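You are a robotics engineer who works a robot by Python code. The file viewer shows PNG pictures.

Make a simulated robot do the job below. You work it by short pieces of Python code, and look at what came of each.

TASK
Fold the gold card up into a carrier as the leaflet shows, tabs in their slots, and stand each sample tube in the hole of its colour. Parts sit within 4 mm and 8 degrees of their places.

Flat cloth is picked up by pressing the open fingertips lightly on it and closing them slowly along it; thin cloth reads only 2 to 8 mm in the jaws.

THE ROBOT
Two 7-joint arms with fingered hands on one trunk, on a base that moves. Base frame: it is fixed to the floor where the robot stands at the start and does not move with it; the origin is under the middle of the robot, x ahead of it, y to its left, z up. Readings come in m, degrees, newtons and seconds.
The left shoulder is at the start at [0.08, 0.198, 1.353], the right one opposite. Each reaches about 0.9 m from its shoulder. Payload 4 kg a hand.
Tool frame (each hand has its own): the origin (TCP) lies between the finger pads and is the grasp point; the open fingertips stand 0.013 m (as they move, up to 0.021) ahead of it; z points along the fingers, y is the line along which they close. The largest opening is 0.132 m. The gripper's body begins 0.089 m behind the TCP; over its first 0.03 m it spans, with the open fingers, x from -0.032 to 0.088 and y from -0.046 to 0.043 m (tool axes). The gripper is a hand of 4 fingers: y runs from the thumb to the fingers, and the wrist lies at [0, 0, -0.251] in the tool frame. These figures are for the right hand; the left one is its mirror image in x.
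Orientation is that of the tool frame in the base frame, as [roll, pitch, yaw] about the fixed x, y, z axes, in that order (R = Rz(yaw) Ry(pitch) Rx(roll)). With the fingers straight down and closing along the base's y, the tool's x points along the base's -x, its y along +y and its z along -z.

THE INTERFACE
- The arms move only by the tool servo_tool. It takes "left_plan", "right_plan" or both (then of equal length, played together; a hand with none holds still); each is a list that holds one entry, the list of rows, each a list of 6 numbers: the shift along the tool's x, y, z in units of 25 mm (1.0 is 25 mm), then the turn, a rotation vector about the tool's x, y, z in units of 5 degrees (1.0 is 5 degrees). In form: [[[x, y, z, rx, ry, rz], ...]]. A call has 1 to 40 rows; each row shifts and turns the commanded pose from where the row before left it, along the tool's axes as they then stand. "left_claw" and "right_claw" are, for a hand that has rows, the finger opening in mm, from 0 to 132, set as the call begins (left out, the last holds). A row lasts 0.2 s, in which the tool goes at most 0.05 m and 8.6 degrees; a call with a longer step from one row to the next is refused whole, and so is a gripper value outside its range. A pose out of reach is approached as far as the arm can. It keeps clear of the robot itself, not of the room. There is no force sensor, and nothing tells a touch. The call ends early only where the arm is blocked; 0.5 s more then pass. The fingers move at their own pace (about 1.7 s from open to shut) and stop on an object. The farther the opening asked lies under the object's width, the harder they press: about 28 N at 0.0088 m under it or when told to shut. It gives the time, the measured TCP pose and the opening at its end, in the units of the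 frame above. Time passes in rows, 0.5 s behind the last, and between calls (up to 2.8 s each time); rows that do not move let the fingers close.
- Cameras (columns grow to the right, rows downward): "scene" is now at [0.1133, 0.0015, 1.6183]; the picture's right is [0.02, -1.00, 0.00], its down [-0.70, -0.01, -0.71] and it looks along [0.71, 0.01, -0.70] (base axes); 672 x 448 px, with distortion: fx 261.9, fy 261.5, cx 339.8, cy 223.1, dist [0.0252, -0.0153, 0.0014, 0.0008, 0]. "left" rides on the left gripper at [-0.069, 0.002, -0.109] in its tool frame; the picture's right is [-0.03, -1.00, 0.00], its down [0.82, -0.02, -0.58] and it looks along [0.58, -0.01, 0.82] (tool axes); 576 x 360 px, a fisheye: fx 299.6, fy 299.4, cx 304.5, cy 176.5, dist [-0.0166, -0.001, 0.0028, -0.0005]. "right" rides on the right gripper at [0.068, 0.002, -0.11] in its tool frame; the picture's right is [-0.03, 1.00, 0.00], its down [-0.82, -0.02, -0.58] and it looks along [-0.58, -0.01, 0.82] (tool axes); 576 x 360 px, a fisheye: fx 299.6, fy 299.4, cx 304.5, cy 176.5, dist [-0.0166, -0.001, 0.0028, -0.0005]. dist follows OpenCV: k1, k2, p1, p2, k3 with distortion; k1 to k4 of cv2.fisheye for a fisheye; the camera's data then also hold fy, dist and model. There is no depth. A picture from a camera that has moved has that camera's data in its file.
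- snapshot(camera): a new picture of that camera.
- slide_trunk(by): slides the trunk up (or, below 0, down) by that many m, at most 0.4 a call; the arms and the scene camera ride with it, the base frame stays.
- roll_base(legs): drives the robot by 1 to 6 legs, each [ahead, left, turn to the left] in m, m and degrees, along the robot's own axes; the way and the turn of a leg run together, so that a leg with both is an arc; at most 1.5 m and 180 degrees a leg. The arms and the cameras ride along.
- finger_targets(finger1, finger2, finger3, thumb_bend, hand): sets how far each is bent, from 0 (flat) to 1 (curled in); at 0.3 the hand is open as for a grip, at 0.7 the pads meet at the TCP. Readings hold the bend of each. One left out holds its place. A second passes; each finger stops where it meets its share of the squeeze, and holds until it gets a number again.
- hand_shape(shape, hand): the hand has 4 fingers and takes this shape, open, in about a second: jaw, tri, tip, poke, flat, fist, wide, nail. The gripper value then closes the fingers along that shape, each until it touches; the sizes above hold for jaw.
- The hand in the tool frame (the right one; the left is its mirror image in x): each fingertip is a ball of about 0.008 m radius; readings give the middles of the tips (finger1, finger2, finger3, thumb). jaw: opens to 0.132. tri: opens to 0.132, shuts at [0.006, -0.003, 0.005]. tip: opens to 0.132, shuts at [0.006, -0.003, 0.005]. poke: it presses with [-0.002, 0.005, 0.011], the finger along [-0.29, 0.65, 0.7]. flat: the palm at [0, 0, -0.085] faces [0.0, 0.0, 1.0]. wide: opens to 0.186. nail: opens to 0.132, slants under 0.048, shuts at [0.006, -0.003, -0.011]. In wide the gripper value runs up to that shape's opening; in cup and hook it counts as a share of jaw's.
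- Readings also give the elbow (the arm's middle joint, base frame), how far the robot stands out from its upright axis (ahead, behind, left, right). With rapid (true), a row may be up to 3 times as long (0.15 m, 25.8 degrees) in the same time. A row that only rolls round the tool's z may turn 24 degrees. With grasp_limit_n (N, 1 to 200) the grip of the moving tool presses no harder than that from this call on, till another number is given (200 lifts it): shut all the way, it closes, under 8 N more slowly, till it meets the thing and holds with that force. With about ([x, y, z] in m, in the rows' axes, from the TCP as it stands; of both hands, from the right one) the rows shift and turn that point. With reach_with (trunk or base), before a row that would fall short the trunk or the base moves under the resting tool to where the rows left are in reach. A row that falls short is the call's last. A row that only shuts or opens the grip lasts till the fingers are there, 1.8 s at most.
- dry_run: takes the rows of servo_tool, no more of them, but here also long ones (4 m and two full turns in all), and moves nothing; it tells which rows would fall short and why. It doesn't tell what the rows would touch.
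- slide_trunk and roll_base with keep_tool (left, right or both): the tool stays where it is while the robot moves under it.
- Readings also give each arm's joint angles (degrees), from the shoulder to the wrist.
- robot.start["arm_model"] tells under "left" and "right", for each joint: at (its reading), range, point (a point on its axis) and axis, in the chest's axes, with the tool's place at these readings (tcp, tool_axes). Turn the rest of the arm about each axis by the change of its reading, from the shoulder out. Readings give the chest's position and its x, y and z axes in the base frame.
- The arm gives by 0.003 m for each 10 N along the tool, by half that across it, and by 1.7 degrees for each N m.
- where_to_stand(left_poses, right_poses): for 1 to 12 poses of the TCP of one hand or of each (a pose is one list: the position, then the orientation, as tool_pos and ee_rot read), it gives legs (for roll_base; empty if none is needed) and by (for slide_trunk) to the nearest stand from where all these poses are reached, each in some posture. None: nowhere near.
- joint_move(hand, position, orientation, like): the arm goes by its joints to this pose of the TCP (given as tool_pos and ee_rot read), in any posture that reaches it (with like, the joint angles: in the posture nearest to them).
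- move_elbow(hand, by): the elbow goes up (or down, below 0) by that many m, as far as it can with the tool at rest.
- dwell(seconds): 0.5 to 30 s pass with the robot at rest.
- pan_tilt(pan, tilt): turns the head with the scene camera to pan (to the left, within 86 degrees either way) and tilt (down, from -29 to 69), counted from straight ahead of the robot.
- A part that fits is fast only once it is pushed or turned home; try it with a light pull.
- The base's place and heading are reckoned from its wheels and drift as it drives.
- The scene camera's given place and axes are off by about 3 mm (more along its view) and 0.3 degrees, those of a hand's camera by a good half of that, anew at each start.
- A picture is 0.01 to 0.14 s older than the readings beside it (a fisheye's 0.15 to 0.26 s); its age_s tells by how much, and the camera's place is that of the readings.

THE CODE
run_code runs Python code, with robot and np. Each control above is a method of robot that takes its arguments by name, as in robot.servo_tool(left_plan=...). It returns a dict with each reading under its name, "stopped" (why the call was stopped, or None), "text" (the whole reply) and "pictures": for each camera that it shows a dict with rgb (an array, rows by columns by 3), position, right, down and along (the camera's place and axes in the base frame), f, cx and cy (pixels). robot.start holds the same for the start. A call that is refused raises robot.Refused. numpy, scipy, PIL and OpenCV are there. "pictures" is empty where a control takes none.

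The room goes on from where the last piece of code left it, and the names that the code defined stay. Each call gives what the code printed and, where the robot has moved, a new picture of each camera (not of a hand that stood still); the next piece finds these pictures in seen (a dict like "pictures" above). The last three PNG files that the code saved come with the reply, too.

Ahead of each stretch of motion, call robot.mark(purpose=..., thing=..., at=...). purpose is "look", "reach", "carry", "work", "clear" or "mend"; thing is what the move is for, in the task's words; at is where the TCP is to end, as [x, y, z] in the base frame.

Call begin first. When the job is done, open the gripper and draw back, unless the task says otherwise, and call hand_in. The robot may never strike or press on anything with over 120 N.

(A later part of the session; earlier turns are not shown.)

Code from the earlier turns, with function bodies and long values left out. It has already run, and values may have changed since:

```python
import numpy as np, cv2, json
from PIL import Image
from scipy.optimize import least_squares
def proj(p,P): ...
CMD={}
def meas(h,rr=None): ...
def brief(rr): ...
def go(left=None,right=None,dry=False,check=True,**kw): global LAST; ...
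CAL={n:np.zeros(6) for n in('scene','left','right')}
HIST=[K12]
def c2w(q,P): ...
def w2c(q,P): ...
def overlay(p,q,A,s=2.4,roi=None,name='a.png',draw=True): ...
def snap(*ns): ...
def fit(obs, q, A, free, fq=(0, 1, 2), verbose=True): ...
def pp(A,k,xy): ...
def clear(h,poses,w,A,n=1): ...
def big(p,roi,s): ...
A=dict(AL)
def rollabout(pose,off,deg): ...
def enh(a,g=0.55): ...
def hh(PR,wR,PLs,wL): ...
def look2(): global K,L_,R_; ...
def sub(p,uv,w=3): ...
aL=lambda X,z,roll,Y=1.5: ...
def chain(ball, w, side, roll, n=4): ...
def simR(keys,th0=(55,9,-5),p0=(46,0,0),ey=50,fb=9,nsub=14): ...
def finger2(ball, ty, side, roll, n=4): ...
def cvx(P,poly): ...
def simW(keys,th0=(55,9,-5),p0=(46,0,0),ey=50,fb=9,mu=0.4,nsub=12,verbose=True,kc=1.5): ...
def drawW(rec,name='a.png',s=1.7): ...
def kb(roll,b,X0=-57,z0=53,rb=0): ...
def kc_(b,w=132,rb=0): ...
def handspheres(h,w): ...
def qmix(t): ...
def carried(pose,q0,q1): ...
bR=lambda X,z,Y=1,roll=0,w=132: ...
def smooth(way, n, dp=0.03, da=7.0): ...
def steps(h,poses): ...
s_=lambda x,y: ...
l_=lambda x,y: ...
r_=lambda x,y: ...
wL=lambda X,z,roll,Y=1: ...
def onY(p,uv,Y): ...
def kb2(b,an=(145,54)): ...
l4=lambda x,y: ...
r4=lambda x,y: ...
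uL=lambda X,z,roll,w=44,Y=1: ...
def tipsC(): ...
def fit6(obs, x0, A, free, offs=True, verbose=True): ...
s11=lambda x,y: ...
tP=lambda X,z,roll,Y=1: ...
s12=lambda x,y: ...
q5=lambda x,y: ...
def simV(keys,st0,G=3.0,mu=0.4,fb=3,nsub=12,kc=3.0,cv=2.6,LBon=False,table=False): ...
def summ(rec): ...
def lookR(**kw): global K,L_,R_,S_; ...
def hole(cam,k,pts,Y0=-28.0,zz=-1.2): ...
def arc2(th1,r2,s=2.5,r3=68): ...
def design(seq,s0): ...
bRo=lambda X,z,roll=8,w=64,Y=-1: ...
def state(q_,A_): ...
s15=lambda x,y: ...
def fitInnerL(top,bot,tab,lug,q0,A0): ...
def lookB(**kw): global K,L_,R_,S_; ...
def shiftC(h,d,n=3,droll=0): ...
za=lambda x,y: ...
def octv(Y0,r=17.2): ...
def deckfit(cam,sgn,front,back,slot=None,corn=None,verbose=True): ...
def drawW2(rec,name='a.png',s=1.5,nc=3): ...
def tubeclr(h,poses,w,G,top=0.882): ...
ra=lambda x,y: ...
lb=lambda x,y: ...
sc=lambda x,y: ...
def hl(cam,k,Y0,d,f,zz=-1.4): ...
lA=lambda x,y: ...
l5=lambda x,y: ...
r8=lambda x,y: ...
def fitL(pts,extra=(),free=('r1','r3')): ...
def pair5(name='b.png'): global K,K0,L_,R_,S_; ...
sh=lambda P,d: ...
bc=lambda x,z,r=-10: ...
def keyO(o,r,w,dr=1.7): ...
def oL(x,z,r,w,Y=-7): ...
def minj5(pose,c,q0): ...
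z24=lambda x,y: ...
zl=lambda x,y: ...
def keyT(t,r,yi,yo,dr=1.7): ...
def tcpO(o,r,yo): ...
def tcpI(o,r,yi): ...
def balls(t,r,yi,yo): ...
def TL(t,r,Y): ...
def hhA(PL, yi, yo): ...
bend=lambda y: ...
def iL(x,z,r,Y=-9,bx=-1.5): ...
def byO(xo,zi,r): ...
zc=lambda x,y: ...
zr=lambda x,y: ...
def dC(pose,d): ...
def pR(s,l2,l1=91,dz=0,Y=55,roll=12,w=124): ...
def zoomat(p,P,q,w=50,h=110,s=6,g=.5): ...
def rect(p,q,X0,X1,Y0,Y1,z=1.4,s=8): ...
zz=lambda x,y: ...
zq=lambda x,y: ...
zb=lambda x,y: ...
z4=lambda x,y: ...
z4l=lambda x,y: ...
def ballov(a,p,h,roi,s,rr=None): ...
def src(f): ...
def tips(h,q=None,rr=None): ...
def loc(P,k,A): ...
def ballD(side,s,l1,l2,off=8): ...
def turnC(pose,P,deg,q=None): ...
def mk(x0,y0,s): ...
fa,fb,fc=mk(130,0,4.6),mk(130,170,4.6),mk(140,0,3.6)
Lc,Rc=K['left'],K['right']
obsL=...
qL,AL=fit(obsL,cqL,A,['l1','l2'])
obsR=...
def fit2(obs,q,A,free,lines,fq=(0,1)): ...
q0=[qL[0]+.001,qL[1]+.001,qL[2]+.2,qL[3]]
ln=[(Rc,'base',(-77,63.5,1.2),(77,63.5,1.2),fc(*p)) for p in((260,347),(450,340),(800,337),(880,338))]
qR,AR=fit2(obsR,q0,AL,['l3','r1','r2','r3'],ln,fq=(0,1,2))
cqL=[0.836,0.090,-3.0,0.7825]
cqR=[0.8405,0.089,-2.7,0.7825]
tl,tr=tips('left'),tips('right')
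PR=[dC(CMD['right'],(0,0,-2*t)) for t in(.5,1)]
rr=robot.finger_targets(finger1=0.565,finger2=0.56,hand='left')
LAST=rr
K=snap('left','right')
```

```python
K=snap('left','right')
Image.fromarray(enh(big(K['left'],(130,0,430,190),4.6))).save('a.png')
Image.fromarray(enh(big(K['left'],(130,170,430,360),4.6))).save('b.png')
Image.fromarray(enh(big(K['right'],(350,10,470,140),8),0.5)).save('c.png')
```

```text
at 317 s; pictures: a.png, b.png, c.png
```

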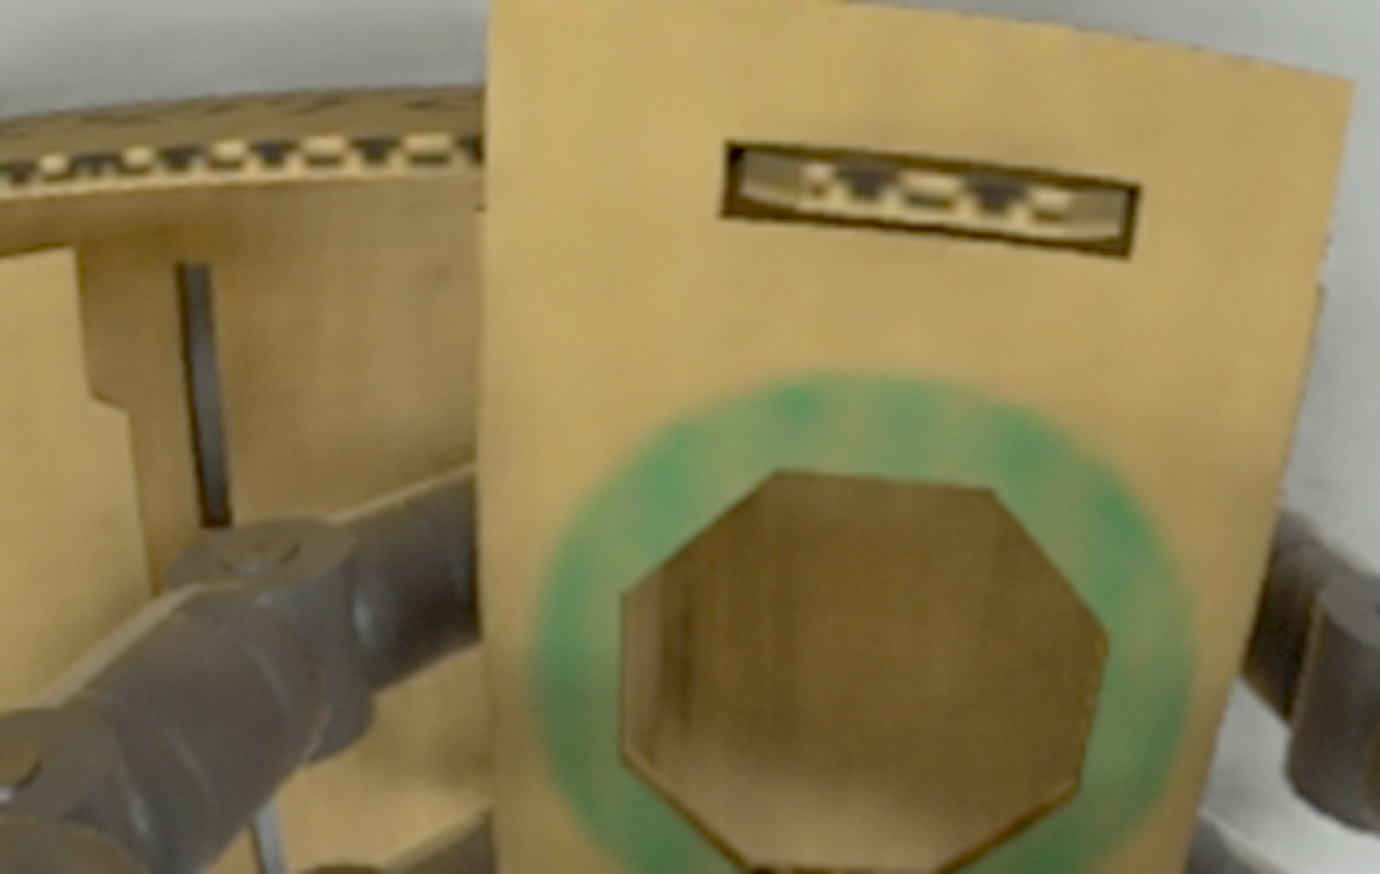

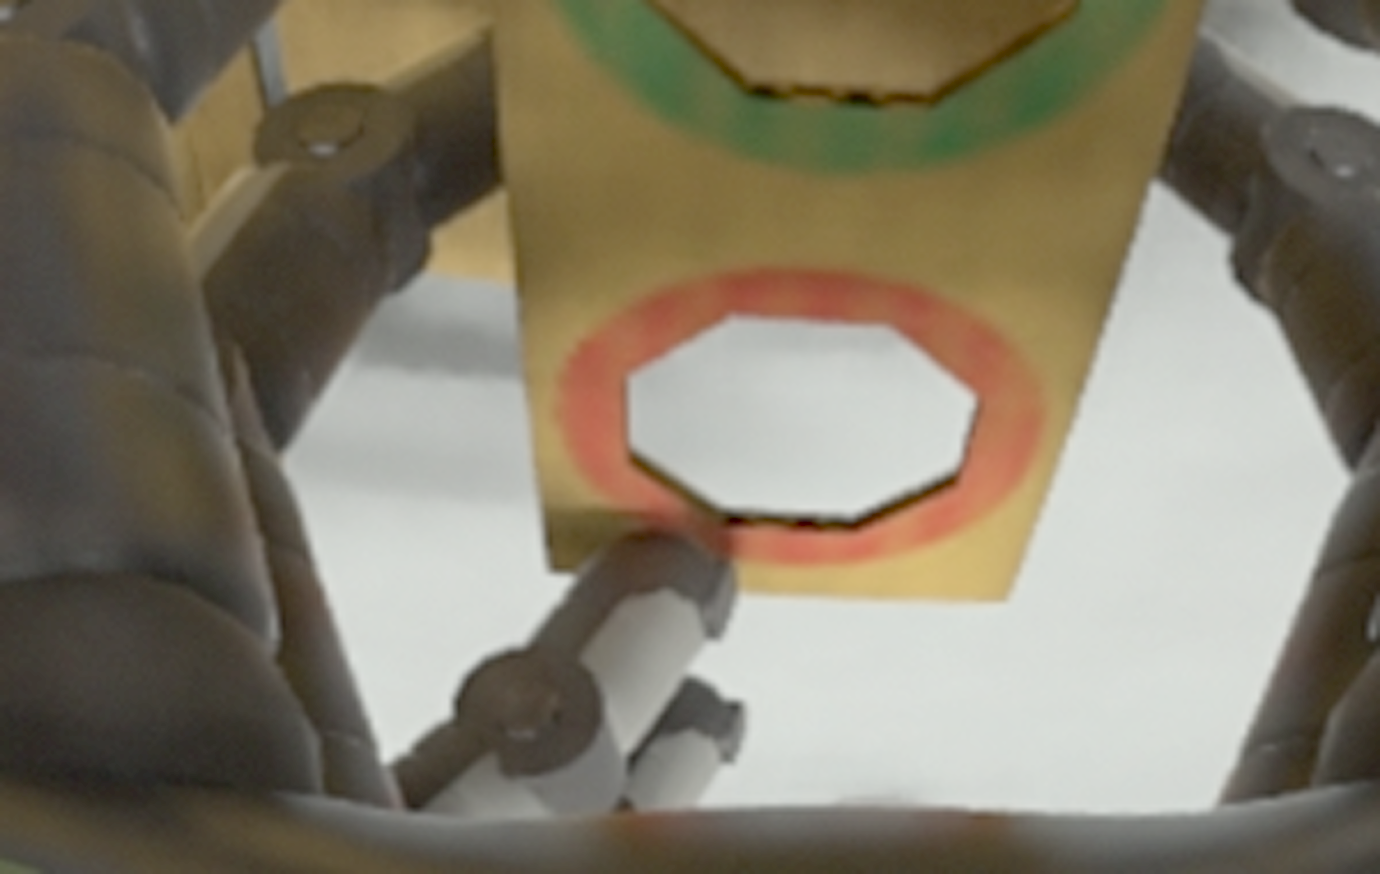

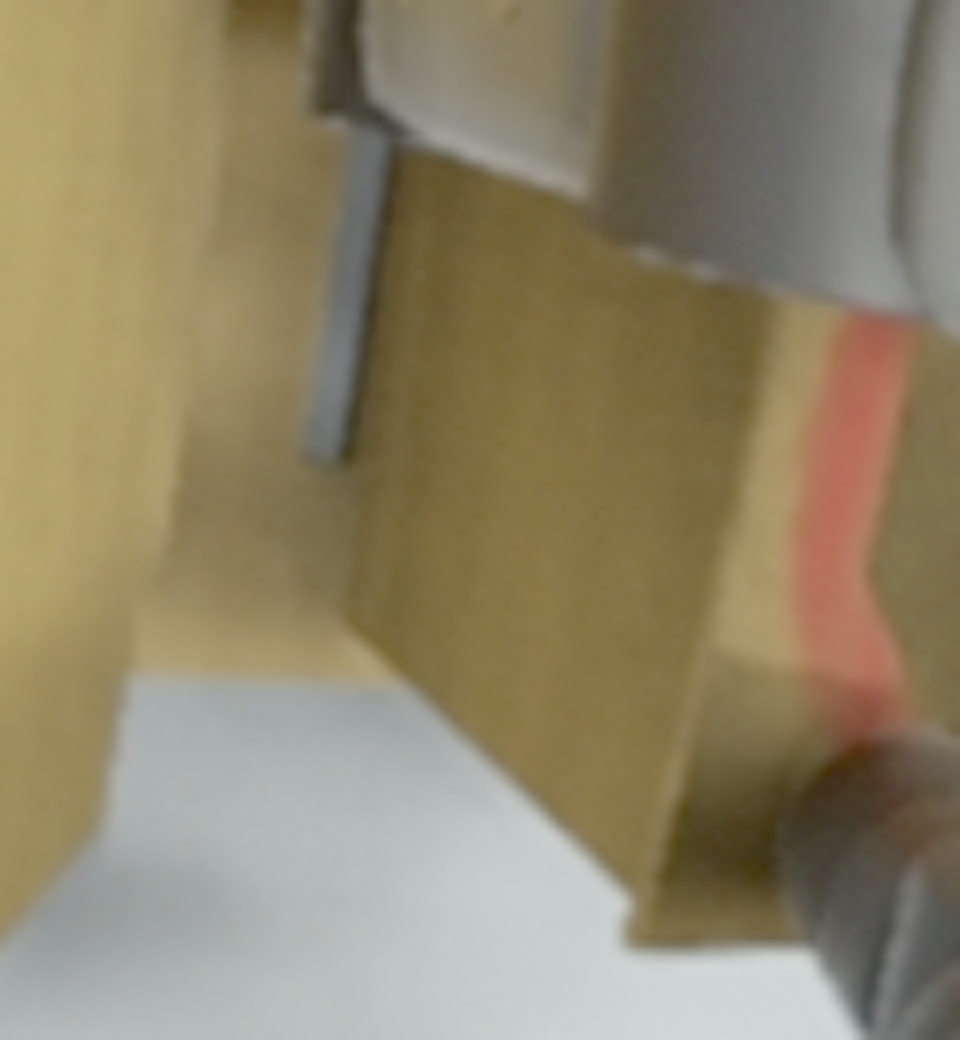

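```python
fa,fb,fc=mk(130,0,4.6),mk(130,170,4.6),mk(350,10,8)
Lc,Rc=K['left'],K['right']
obsL=[(Lc,'l2',(-1,-77,-1.2),fa(1355,78)),(Lc,'l2',(54.5,63.5,-1.2),fb(549,571)),(Lc,'l2',(-1,63.5,-1.2),fb(1006,601)),
(Lc,'l2',(39.5,-67.5,-1.2),fa(726,141)),(Lc,'l2',(13.5,-67.5,-1.2),fa(1142,185)),(Lc,'l2',(13.5,-62.5,-1.2),fa(1131,260)),(Lc,'l2',(39.5,-62.5,-1.2),fa(719,217)),
(Lc,'base',(26.2,-46.5,1.2),fa(175,263)),(Lc,'base',(21.8,-46.5,1.2),fa(209,262)),(Lc,'base',(26.2,-15.5,1.2),fa(201,528)),(Lc,'base',(21.8,-15.5,1.2),fa(231,526))]
qL,AL=fit(obsL,cqL,A,['l1','l2'])
obsR=[(Rc,'l2',(53.7,63.5,-1.2),fc(627,947)),(Rc,'l3',(43.5,57,-1.2),fc(343,620)),(Rc,'base',(-21.8,46.5,1.2),fc(304,458))]
ln=[(Rc,'base',(-77,63.5,1.2),(77,63.5,1.2),fc(*p)) for p in((140,676),(390,686))]+[(Rc,'base',(-21.8,10,1.2),(-21.8,50,1.2),fc(345,135))]
qR,AR=fit2(obsR,[qL[0]+.003,qL[1],qL[2],qL[3]],AL,['l2','l3'],ln,fq=(0,1,2))
print(pp(AR,'l3',(46.5,0)).round(1))
a=overlay(Lc,qL,{**AL,'l3':AR['l3']},name='a.png');overlay(Rc,qR,AR,s=8,roi=(350,10,470,140),name='b.png');
print(tips('left',qL).round(1),tips('right',qR).round(1))
```

```text
[ 0.8339  0.09   -2.921   0.7825] {'e': 89.0, 'r1': 80.0, 'r2': 67.0, 'r3': 83.0, 'l1': 90.3, 'l2': 85.5, 'l3': 95.0} res [[4.7, 2.0], [-1.2, 0.2], [0.3, -2.4], [-0.3, -0.5], [-0.1, -0.2], [-0.4, -0.4], [0.1, -0.3], [-0.2, 0.9], [0.2, 0.9], [-0.3, -0.3], [0.4, 0.5]]
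[ 0.836   0.0905 -3.4058  0.7825] {'e': 89.0, 'r1': 80.0, 'r2': 67.0, 'r3': 83.0, 'l1': 90.3, 'l2': 88.0, 'l3': 99.1} res [[0.4, -0.1], [0.1, -1.3], [-1.3, 0.6], [0.1, 0.0], [0.4, 0.0], [0.3, 0.0]]
[[-29.1   0.   -0.2]]
[[ -9.6 -25.3  22.2]
 [-11.   10.6  21.3]
 [-80.6   6.6  16.7]
 [-81.6 -28.4  18.8]] [[-35.4  53.7  53.8]
 [-39.2  88.9  53. ]
 [102.8 105.6  13.7]
 [105.   69.5  13.9]]
at 317 s; pictures: a.png, b.png
```

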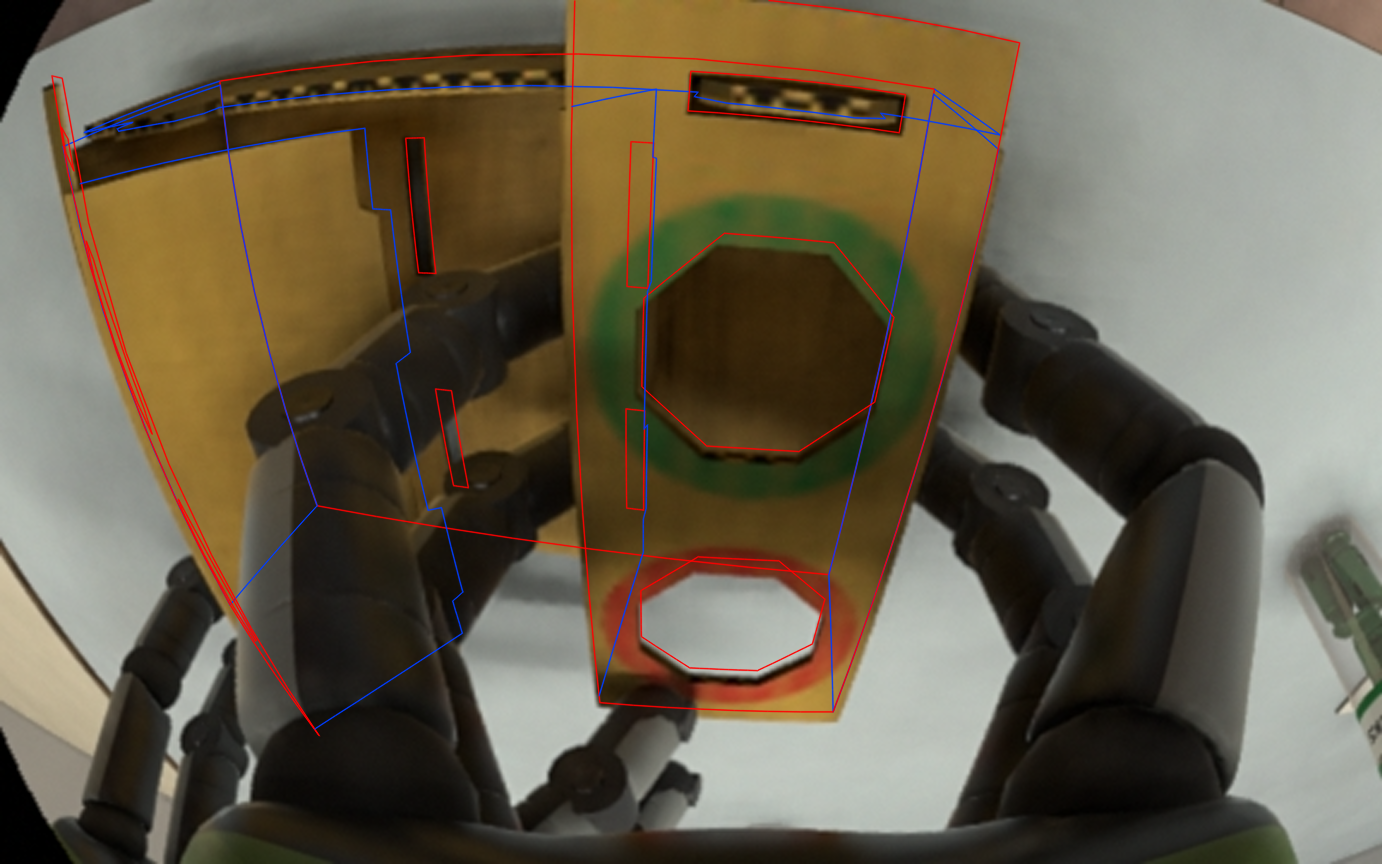

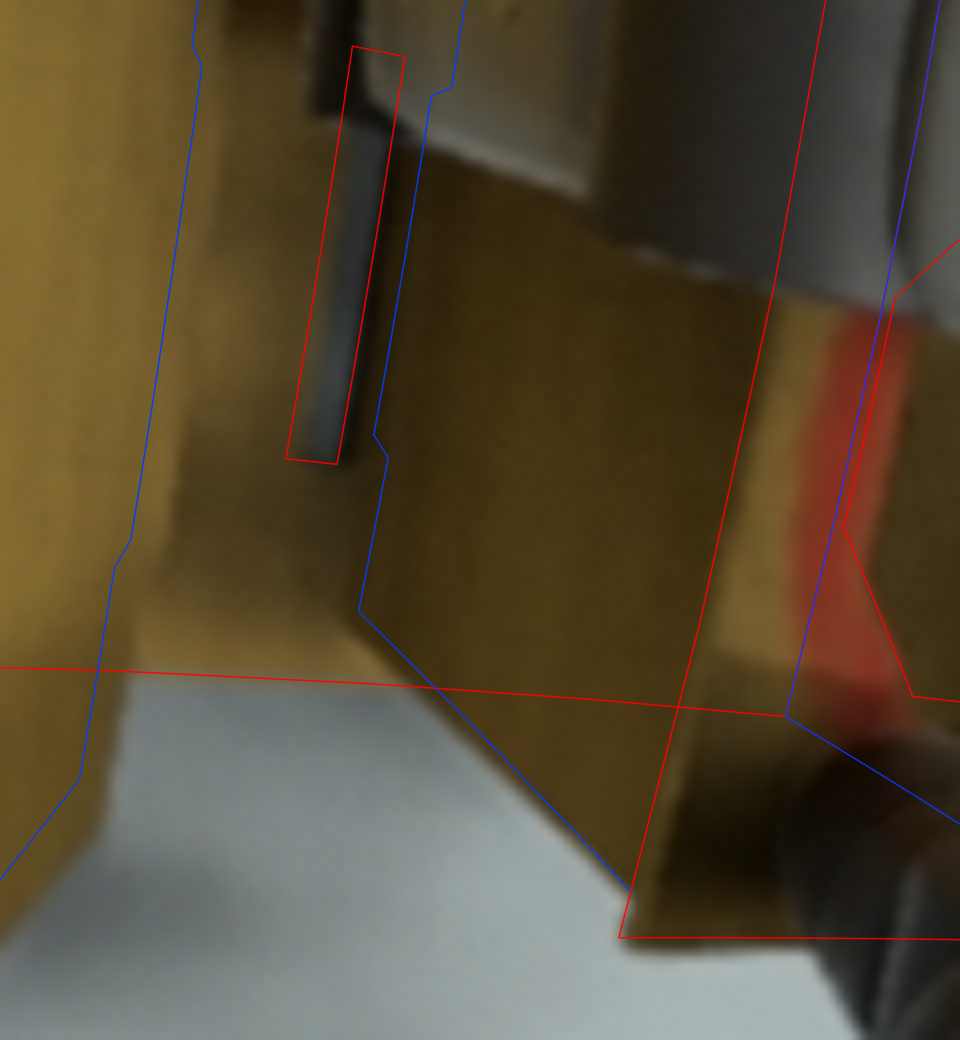

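```python
for h,off in(('left',(-0.069,0.002,-0.109)),('right',(0.068,0.002,-0.11))):
    T,R=meas(h);raw=robot.snapshot(camera=h)['pictures'][h]
    print(h,(R.T@(raw['position']-T)*1000).round(1),(R.T@(K[h]['position']-T)*1000).round(1),R.T@raw['along'],R.T@raw['right'])
print(CAL)
a=big(K['left'],(0,0,576,360),2.4);a=ballov(np.ascontiguousarray(a),K['left'],'left',np.array((0,0,576,360)),2.4);a=ballov(a,K['left'],'right',np.array((0,0,576,360)),2.4);Image.fromarray(enh(a)).save('a.png')
```

```text
left [ -68.7   -0.3 -109.8] [ -69.8   -1.3 -109.4] [ 0.5788 -0.0138  0.8153] [-0.0262 -0.9997  0.0017]
right [  66.4    2.2 -110. ] [  68.2    2.7 -112.7] [-0.5777 -0.0163  0.8161] [-0.0261  0.9996  0.0015]
{'scene': array([ 0.2192, -0.3344,  0.1517, -0.1839,  1.8288,  3.0527]), 'left': array([ 0.3564, -0.4217, -0.0903,  1.0316, -1.0718, -0.3504]), 'right': array([-0.0521, -0.0084,  0.0081,  0.5265,  0.0689, -3.2258])}
at 317 s; pictures: a.png
```

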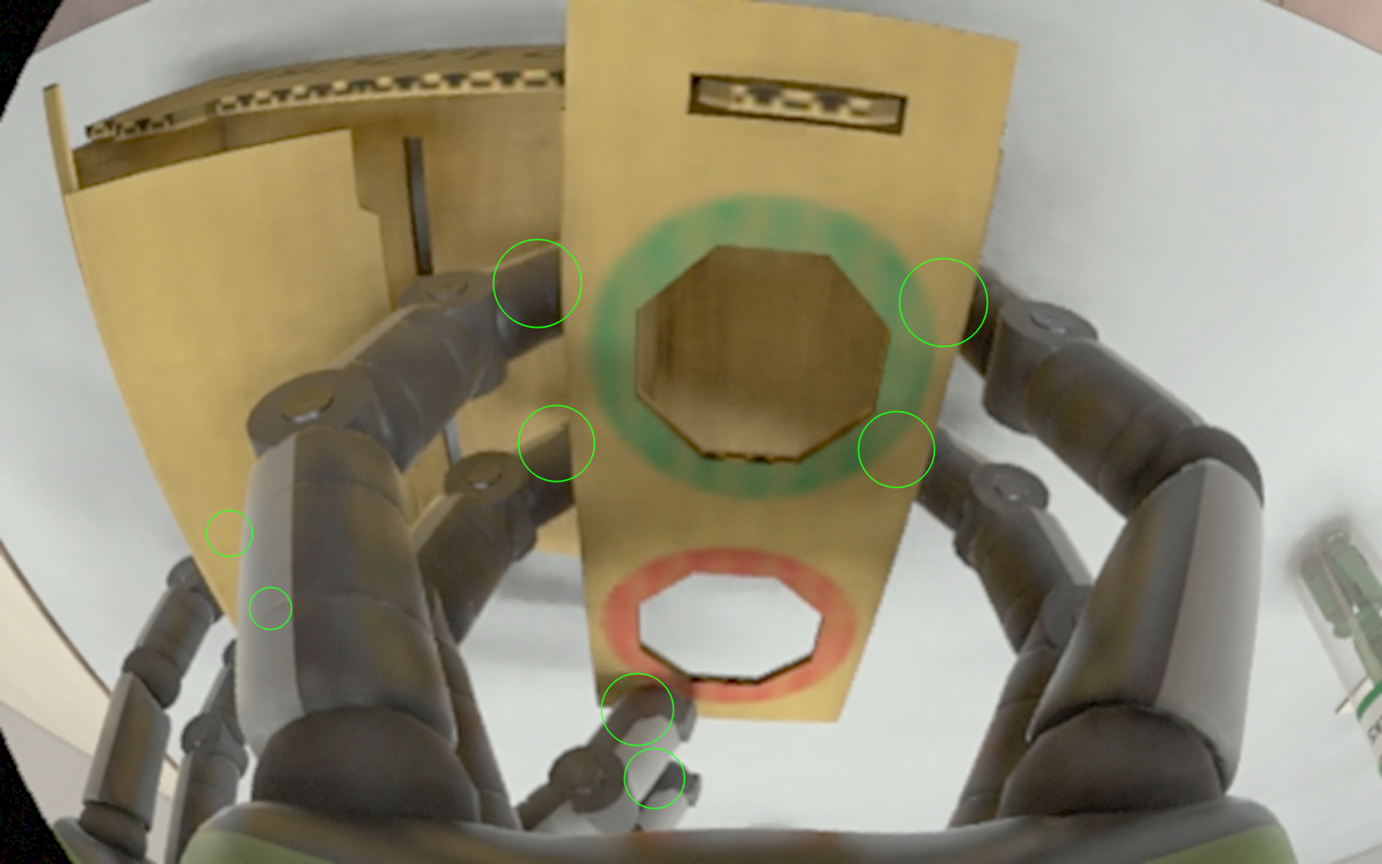

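```python
cqL=qL;cqR=qR;A.update(l1=90.5,l2=86.5,l3=99)
print(np.array(LAST['left_fingertips'])*1000)
rr=robot.finger_targets(finger1=0.548,finger2=0.543,hand='left');LAST=rr;brief(rr)
print(np.array(LAST['left_fingertips'])*1000,LAST['left_bend'],LAST['right_fingertips'][0])
K=snap('left','right')
Image.fromarray(enh(big(K['left'],(130,0,430,190),4.6))).save('a.png')
Image.fromarray(enh(big(K['right'],(350,10,470,140),8),0.5)).save('c.png')
```

```text
[[-17.8  31.1   4.7]
 [ 18.2  31.6   5.5]
 [ 18.  -38.2   5.4]
 [-16.9 -41.    3.1]]
t 317.9 stopped None
  left pos [ 1.2159 -0.5292  0.8073] err mm [-0.6  0.3 -1. ] deg [-0.1  0.  -0. ] w 0.0601 q [-14.3, -0.3, 41.4, 70.4, 128.1, 142.8, 49.7]
  right pos [ 1.3292 -0.4909  0.8215] err mm [-2.8  1.7 -0.2] deg [-0.1  0.4  0. ] w 0.1312 q [-13.0, 28.3, 15.2, 64.1, 147.5, 131.6, 56.4]
[[-17.3  34.5   5.1]
 [ 17.8  34.7   5.1]
 [ 18.  -40.5   4.6]
 [-16.9 -41.    3.1]] [0.54, 0.54, 0.51, 0.47] [0.0181, 0.0731, 0.0042]
at 318 s; pictures: scene, a.png, c.png
```

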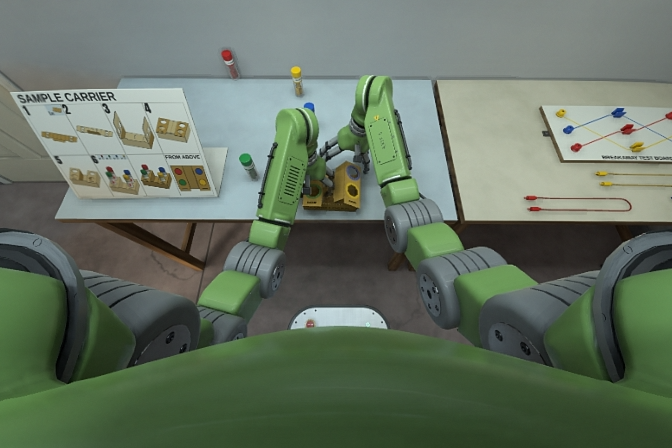

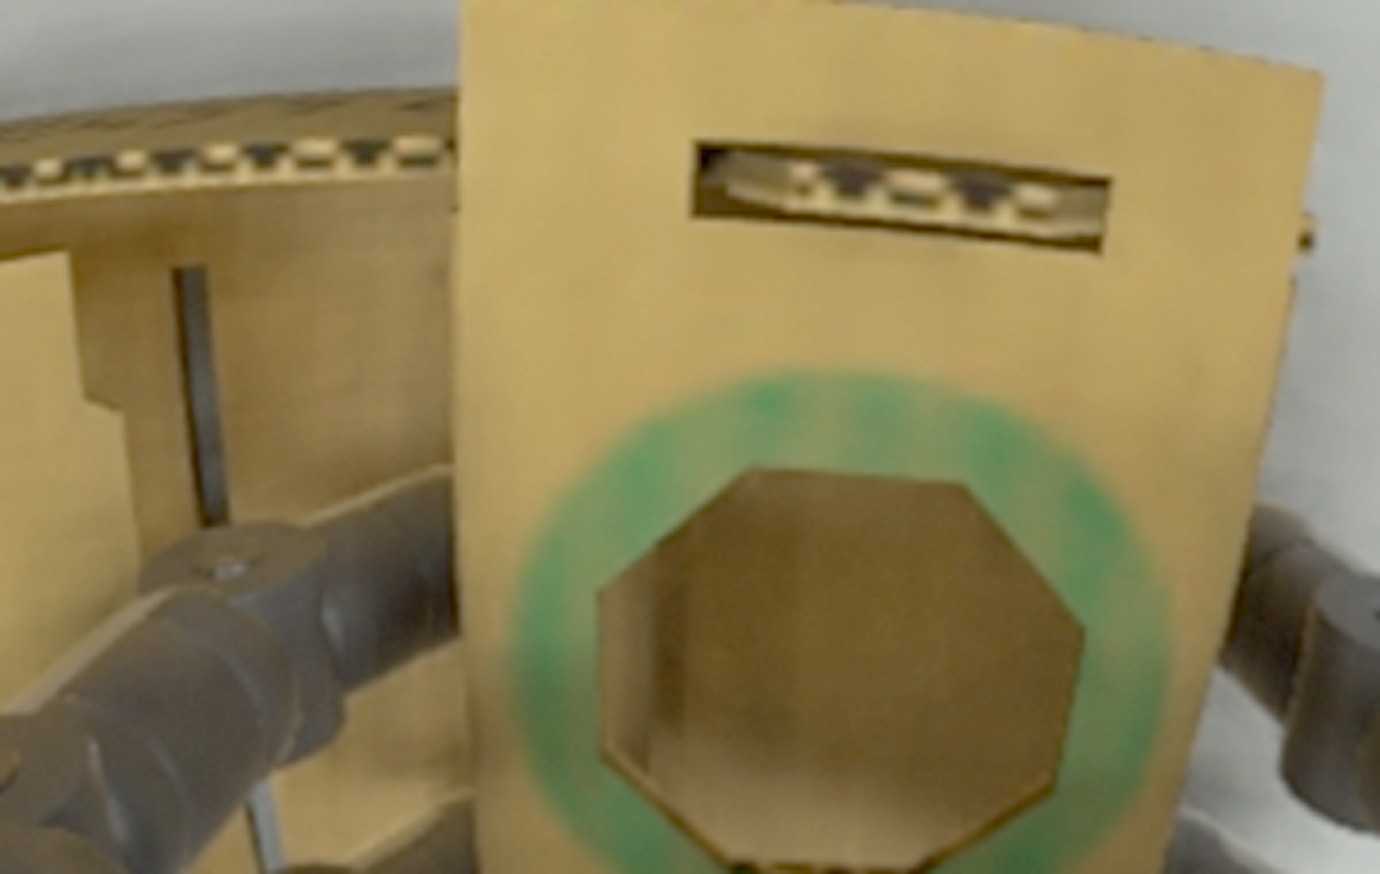

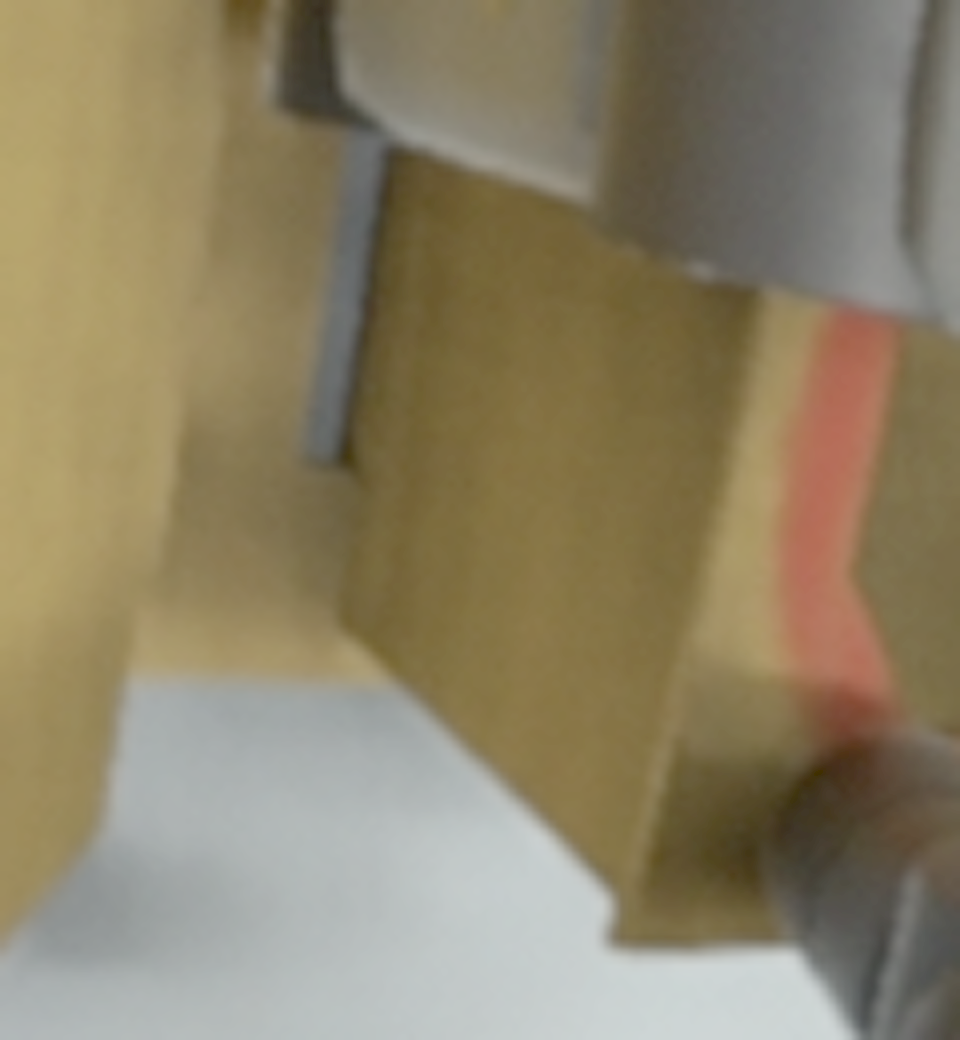

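```python
rr=robot.finger_targets(finger1=0.554,finger2=0.551,hand='left');LAST=rr
print(np.array(LAST['left_fingertips'])*1000,LAST['left_bend'],LAST['right_fingertips'][0])
cq=cqR
go(right=[dC(CMD['right'],(0,0,z)) for z in(.7,1.4,2.0)])
print(np.array(LAST['left_fingertips'])*1000,LAST['left_bend'],LAST['right_fingertips'][0])
K=snap('left','right')
Image.fromarray(enh(big(K['left'],(130,0,430,190),4.6))).save('a.png')
Image.fromarray(enh(big(K['right'],(350,10,470,140),8),0.5)).save('c.png')
```

```text
[[-18.6  32.5   5. ]
 [ 17.9  33.2   5.8]
 [ 18.  -40.5   4.6]
 [-16.9 -41.    3.1]] [0.55, 0.55, 0.51, 0.47] [0.0181, 0.0731, 0.0042]
t 319.9 stopped None
  left pos [ 1.2161 -0.5293  0.8073] err mm [-0.4  0.2 -1. ] deg [-0.1  0.  -0. ] w 0.0591 q [-14.3, -0.4, 41.4, 70.4, 128.1, 142.8, 49.7]
  right pos [ 1.3309 -0.4893  0.8246] err mm [-1.1  3.3  0.9] deg [0.  0.3 0. ] w 0.1312 q [-13.2, 28.2, 15.5, 64.2, 147.0, 132.1, 56.2]
NOTE ["right joints allow a turn about the tool's z of: [110.0, -230.0]"]
[[-18.6  32.5   5. ]
 [ 18.3  32.4   5.7]
 [ 18.  -40.5   4.6]
 [-16.9 -41.    3.1]] [0.55, 0.55, 0.51, 0.47] [0.0179, 0.0725, 0.0064]
at 320 s; pictures: scene, a.png, c.png
```

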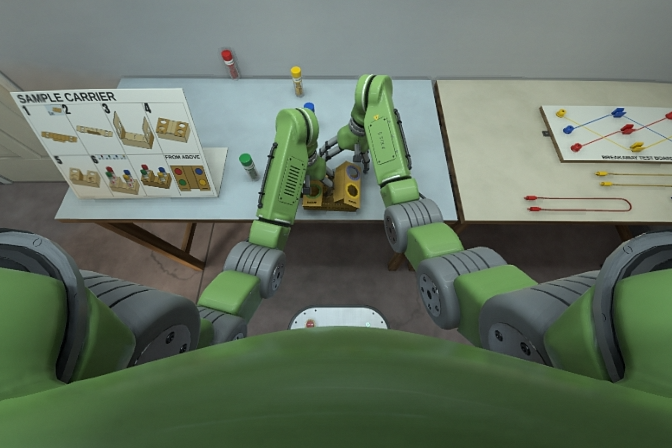

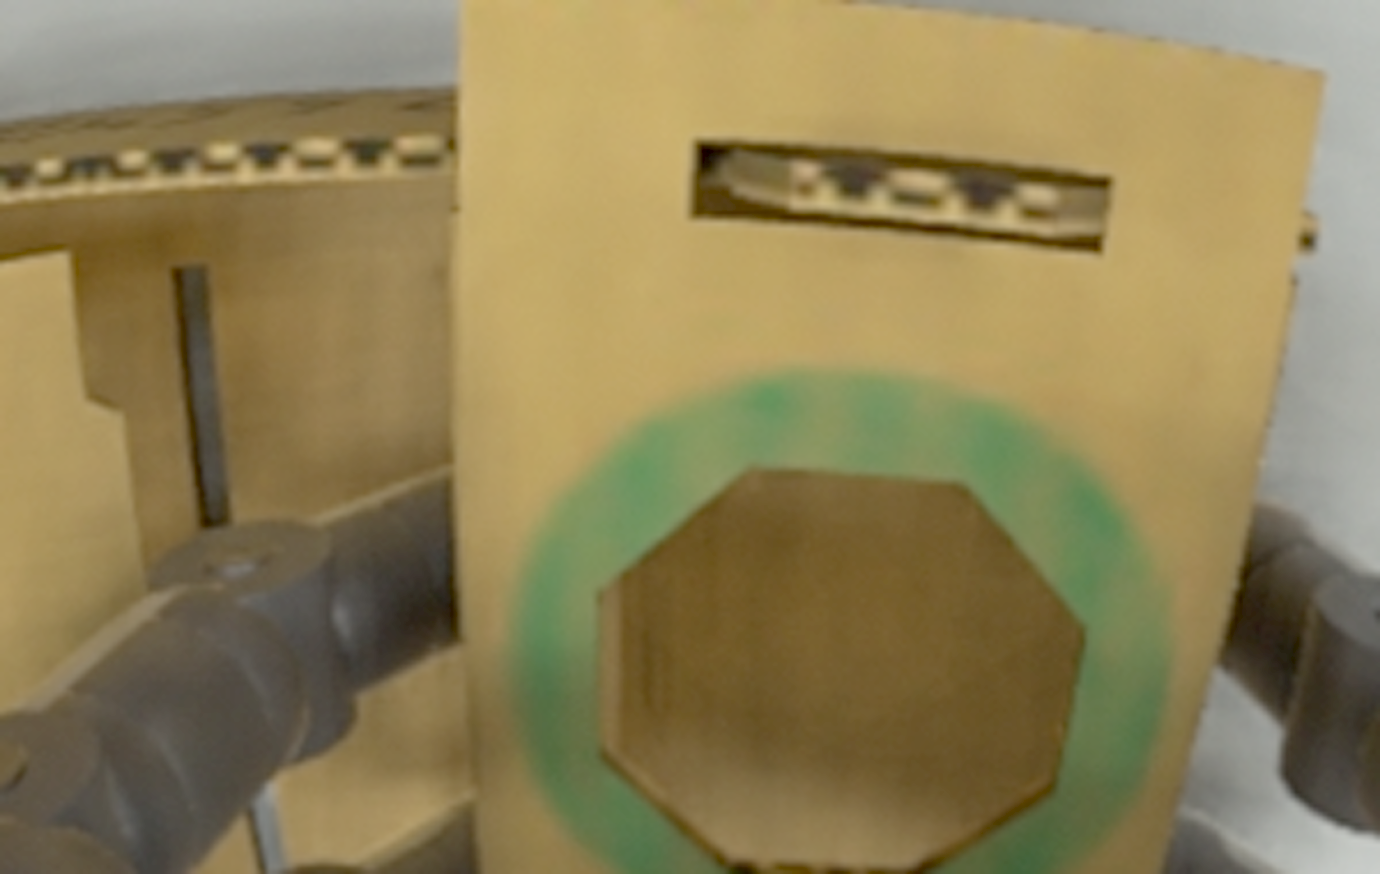

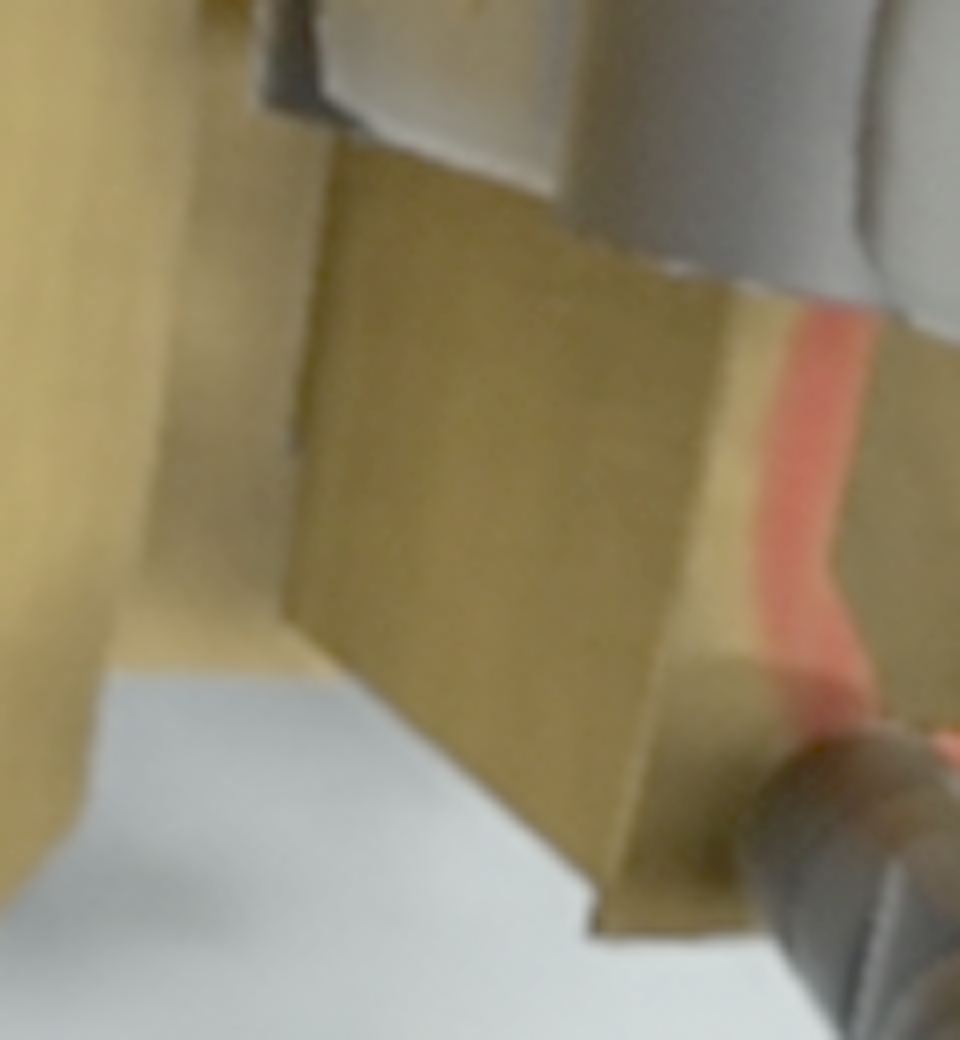

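```python
K0=K
robot.mark(purpose='work',thing='left inner wall: press the tabs home',at=dC(CMD['right'],(0,0,-7))[0].tolist())
go(right=[dC(CMD['right'],(0,0,z)) for z in(-2,-4.5,-7)])
print(np.array(LAST['left_fingertips'])*1000,LAST['left_bend'],LAST['right_fingertips'][0])
K=snap('left','right')
Image.fromarray(enh(big(K['left'],(130,0,430,190),4.6))).save('a.png')
Image.fromarray(enh(big(K['right'],(350,10,470,140),8),0.5)).save('c.png')
print(tips('right').round(1))
```

```text
t 321.0 stopped None
  left pos [ 1.2161 -0.5296  0.8073] err mm [-0.4 -0.1 -1. ] deg [-0.   0.1 -0.1] w 0.0592 q [-14.3, -0.3, 41.3, 70.4, 128.1, 142.8, 49.7]
  right pos [ 1.3308 -0.4891  0.8189] err mm [-1.2  3.5  2.2] deg [0.2 0.9 0.1] w 0.1313 q [-12.9, 28.4, 14.7, 63.9, 148.6, 130.5, 56.8]
NOTE ["right joints allow a turn about the tool's z of: [110.0, -230.0]"]
[[-18.6  32.5   5. ]
 [ 18.4  32.2   4.2]
 [ 18.  -40.5   4.6]
 [-16.9 -41.    3.1]] [0.55, 0.56, 0.51, 0.47] [0.0177, 0.0743, 0.0061]
[[-35.   56.1  51. ]
 [-38.5  91.1  51. ]
 [103.1 108.   10.1]
 [105.9  72.9  10.7]]
at 321 s; pictures: scene, right, a.png, c.png
```

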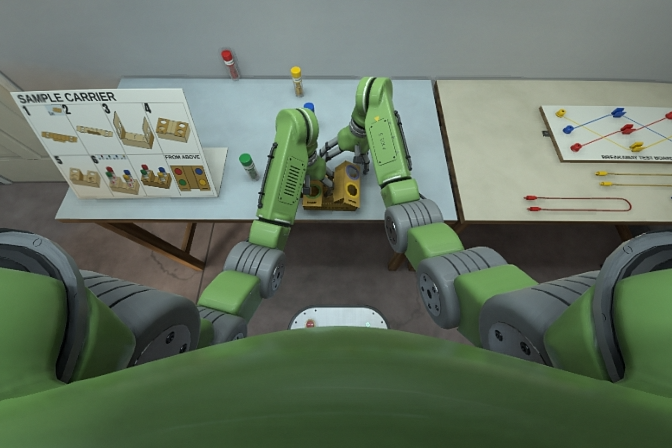

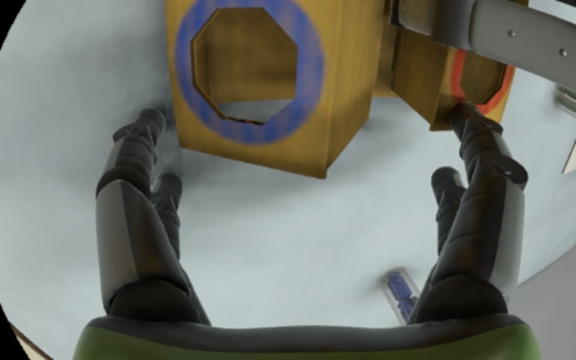

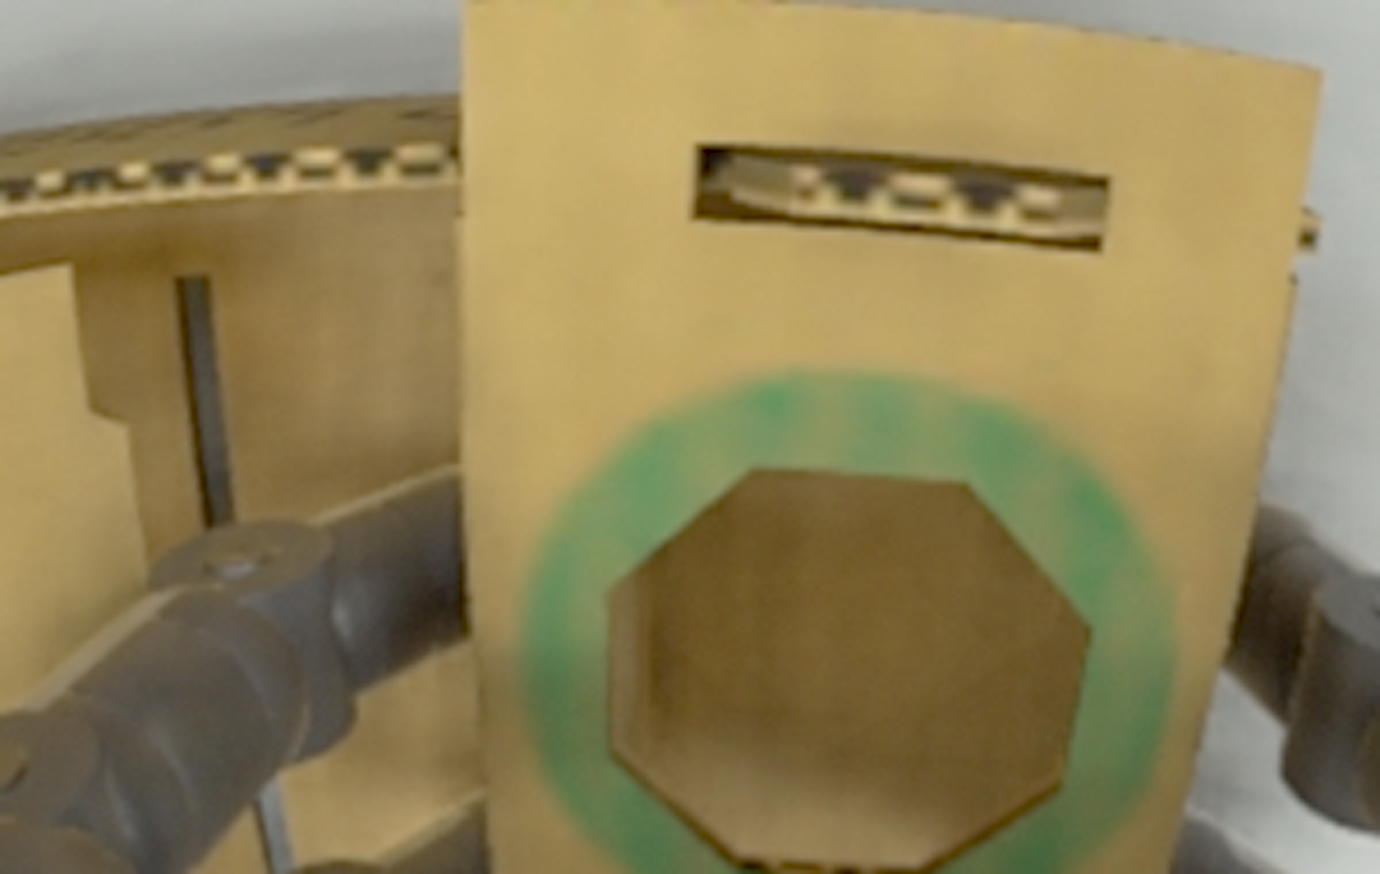

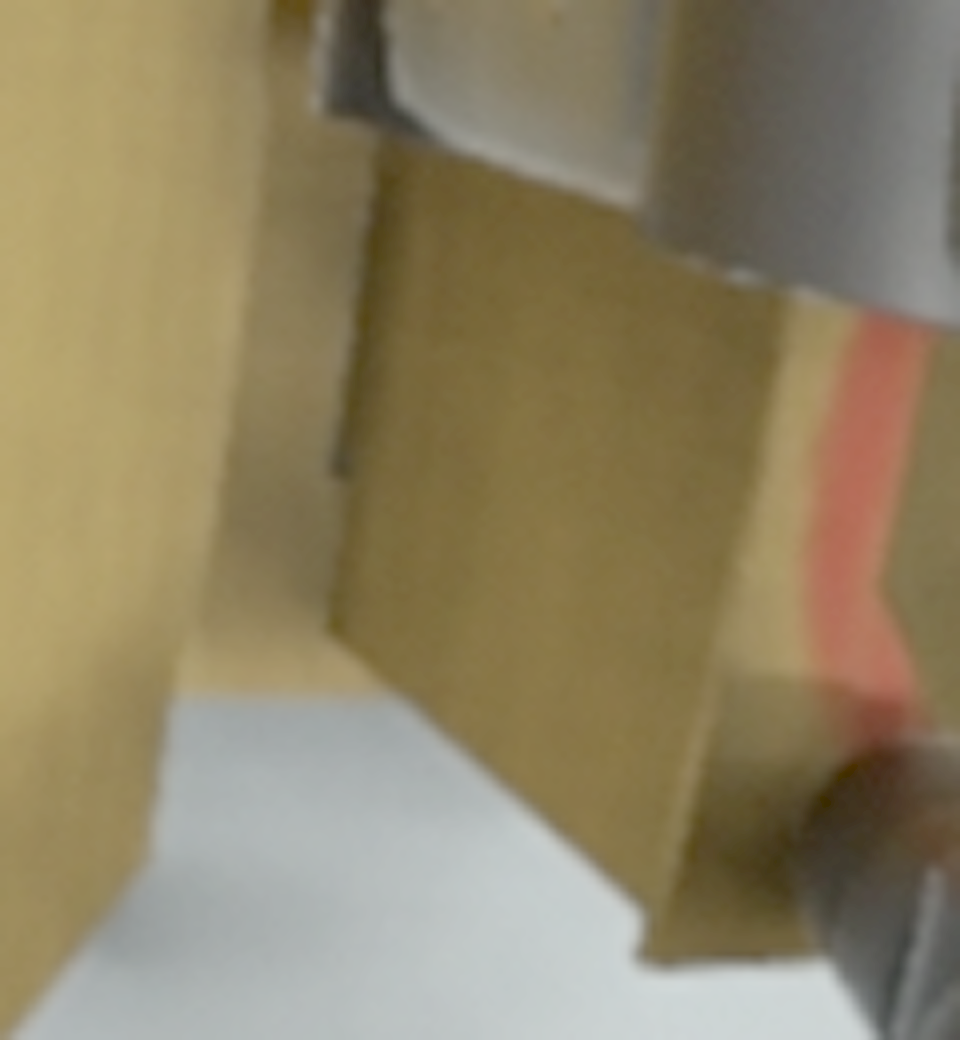

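```python
def gray(p): return p['rgb'].astype(np.float32).mean(2)
def track(p0,p1,uv,r=7,guess=(0,0),S=4):
    g0,g1=gray(p0),gray(p1)
    t=cv2.getRectSubPix(g0,(2*r+1,2*r+1),(float(uv[0]),float(uv[1])));m=r+8
    im=cv2.getRectSubPix(g1,(2*m+1,2*m+1),(float(uv[0]+guess[0]),float(uv[1]+guess[1])))
    t=cv2.resize(t,None,fx=S*2,fy=S*2,interpolation=cv2.INTER_CUBIC);im=cv2.resize(im,None,fx=S*2,fy=S*2,interpolation=cv2.INTER_CUBIC)
    res=cv2.matchTemplate(im,t,cv2.TM_CCOEFF_NORMED);_,mx,_,lc=cv2.minMaxLoc(res)
    return np.array(uv)+guess+np.array(lc)/(2*S)-8,mx
ptsL={'back in':('l2',(54.5,63.5,-1.2)),'back out':('l2',(-1,63.5,-1.2)),'front out':('l2',(-1,-77,-1.2)),'g1':('l2',(44,-36,-1.2)),'g2':('l2',(19.5,-45.7,-1.2)),'g3':('l2',(33.8,-45.7,-1.2)),'g4':('l2',(9.5,-36,-1.2)),'g5':('l2',(19.5,-11.3,-1.2)),'g6':('l2',(33.8,-11.3,-1.2)),
 'r1':('l2',(44,23.4,-1.2)),'r2':('l2',(9.5,23.4,-1.2)),'r3':('l2',(33.8,13.3,-1.2)),'slot a':('base',(24,-46.5,1.2)),'e1':('e',(43,10,0)),'e2':('e',(43,-15,0)),'tab':('e',(50,-50,0))}
def relfit(p0,p1,q0,A0,pts,free=('l1','l2'),r=6):
    obs=[]
    for n,(k,xy) in pts.items():
        u0=proj(p0,c2w(q0,pp(A0,k,xy)))[0];u1,mx=track(p0,p1,u0,r)
        if mx>0.9: obs.append((p0,k,xy,u1))
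    q1,A1=fit(obs,q0,A0,list(free),verbose=False);print(len(obs),'dq',((np.array(q1)-q0)*[1000,1000,1,1]).round(2),{k:round(A1[k]-A0[k],2) for k in free},'total',round(sum(A1[k]-A0[k] for k in free),2));return q1,A1
A0=dict(A,l1=92,l2=84.5)
for i in (-2,-3,-4):
    relfit(HIST[i]['left'],K['left'],cqL,A0,ptsL)
print(len(HIST))
```

```text
16 dq [-0.81  0.86  0.72  0.  ] {'l1': np.float64(-0.06), 'l2': np.float64(1.59)} total 1.53
16 dq [-0.97  0.8   0.75  0.  ] {'l1': np.float64(0.08), 'l2': np.float64(1.09)} total 1.17
16 dq [-0.53  1.08  1.04  0.  ] {'l1': np.float64(1.56), 'l2': np.float64(0.2)} total 1.76
122
at 321 s; pictures: none, as the robot has not moved
```

```python
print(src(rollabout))
f1=np.array([0.018,0.074,0.005])
def tipsP(h,pose,rr=None):
    rr=rr or LAST;T,R=pose;return w2c(cqL if h=='left' else cqR,T+np.array(rr[h+'_fingertips'])@R.T)
cq=cqR
PR=[rollabout(dC(CMD['right'],(0,0,-11*t)),f1,-4.5*t) for t in(.3,.65,1)]
print(tipsP('right',CMD['right']).round(1),tipsP('right',PR[-1]).round(1))
hh(PR,130,[CMD['left']],59);clear('right',PR,130,A,n=4)
```

```text
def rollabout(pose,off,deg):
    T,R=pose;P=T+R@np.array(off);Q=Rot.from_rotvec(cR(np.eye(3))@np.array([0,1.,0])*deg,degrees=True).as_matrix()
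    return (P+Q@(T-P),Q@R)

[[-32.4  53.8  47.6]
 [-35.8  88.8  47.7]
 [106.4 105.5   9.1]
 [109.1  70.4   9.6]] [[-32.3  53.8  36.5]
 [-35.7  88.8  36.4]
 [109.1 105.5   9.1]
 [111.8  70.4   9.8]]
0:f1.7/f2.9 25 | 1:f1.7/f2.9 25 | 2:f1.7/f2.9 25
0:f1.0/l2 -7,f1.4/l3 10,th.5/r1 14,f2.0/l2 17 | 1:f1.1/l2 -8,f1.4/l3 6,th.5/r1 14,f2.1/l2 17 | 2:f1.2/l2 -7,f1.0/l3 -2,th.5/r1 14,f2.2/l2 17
at 321 s; pictures: none, as the robot has not moved
```

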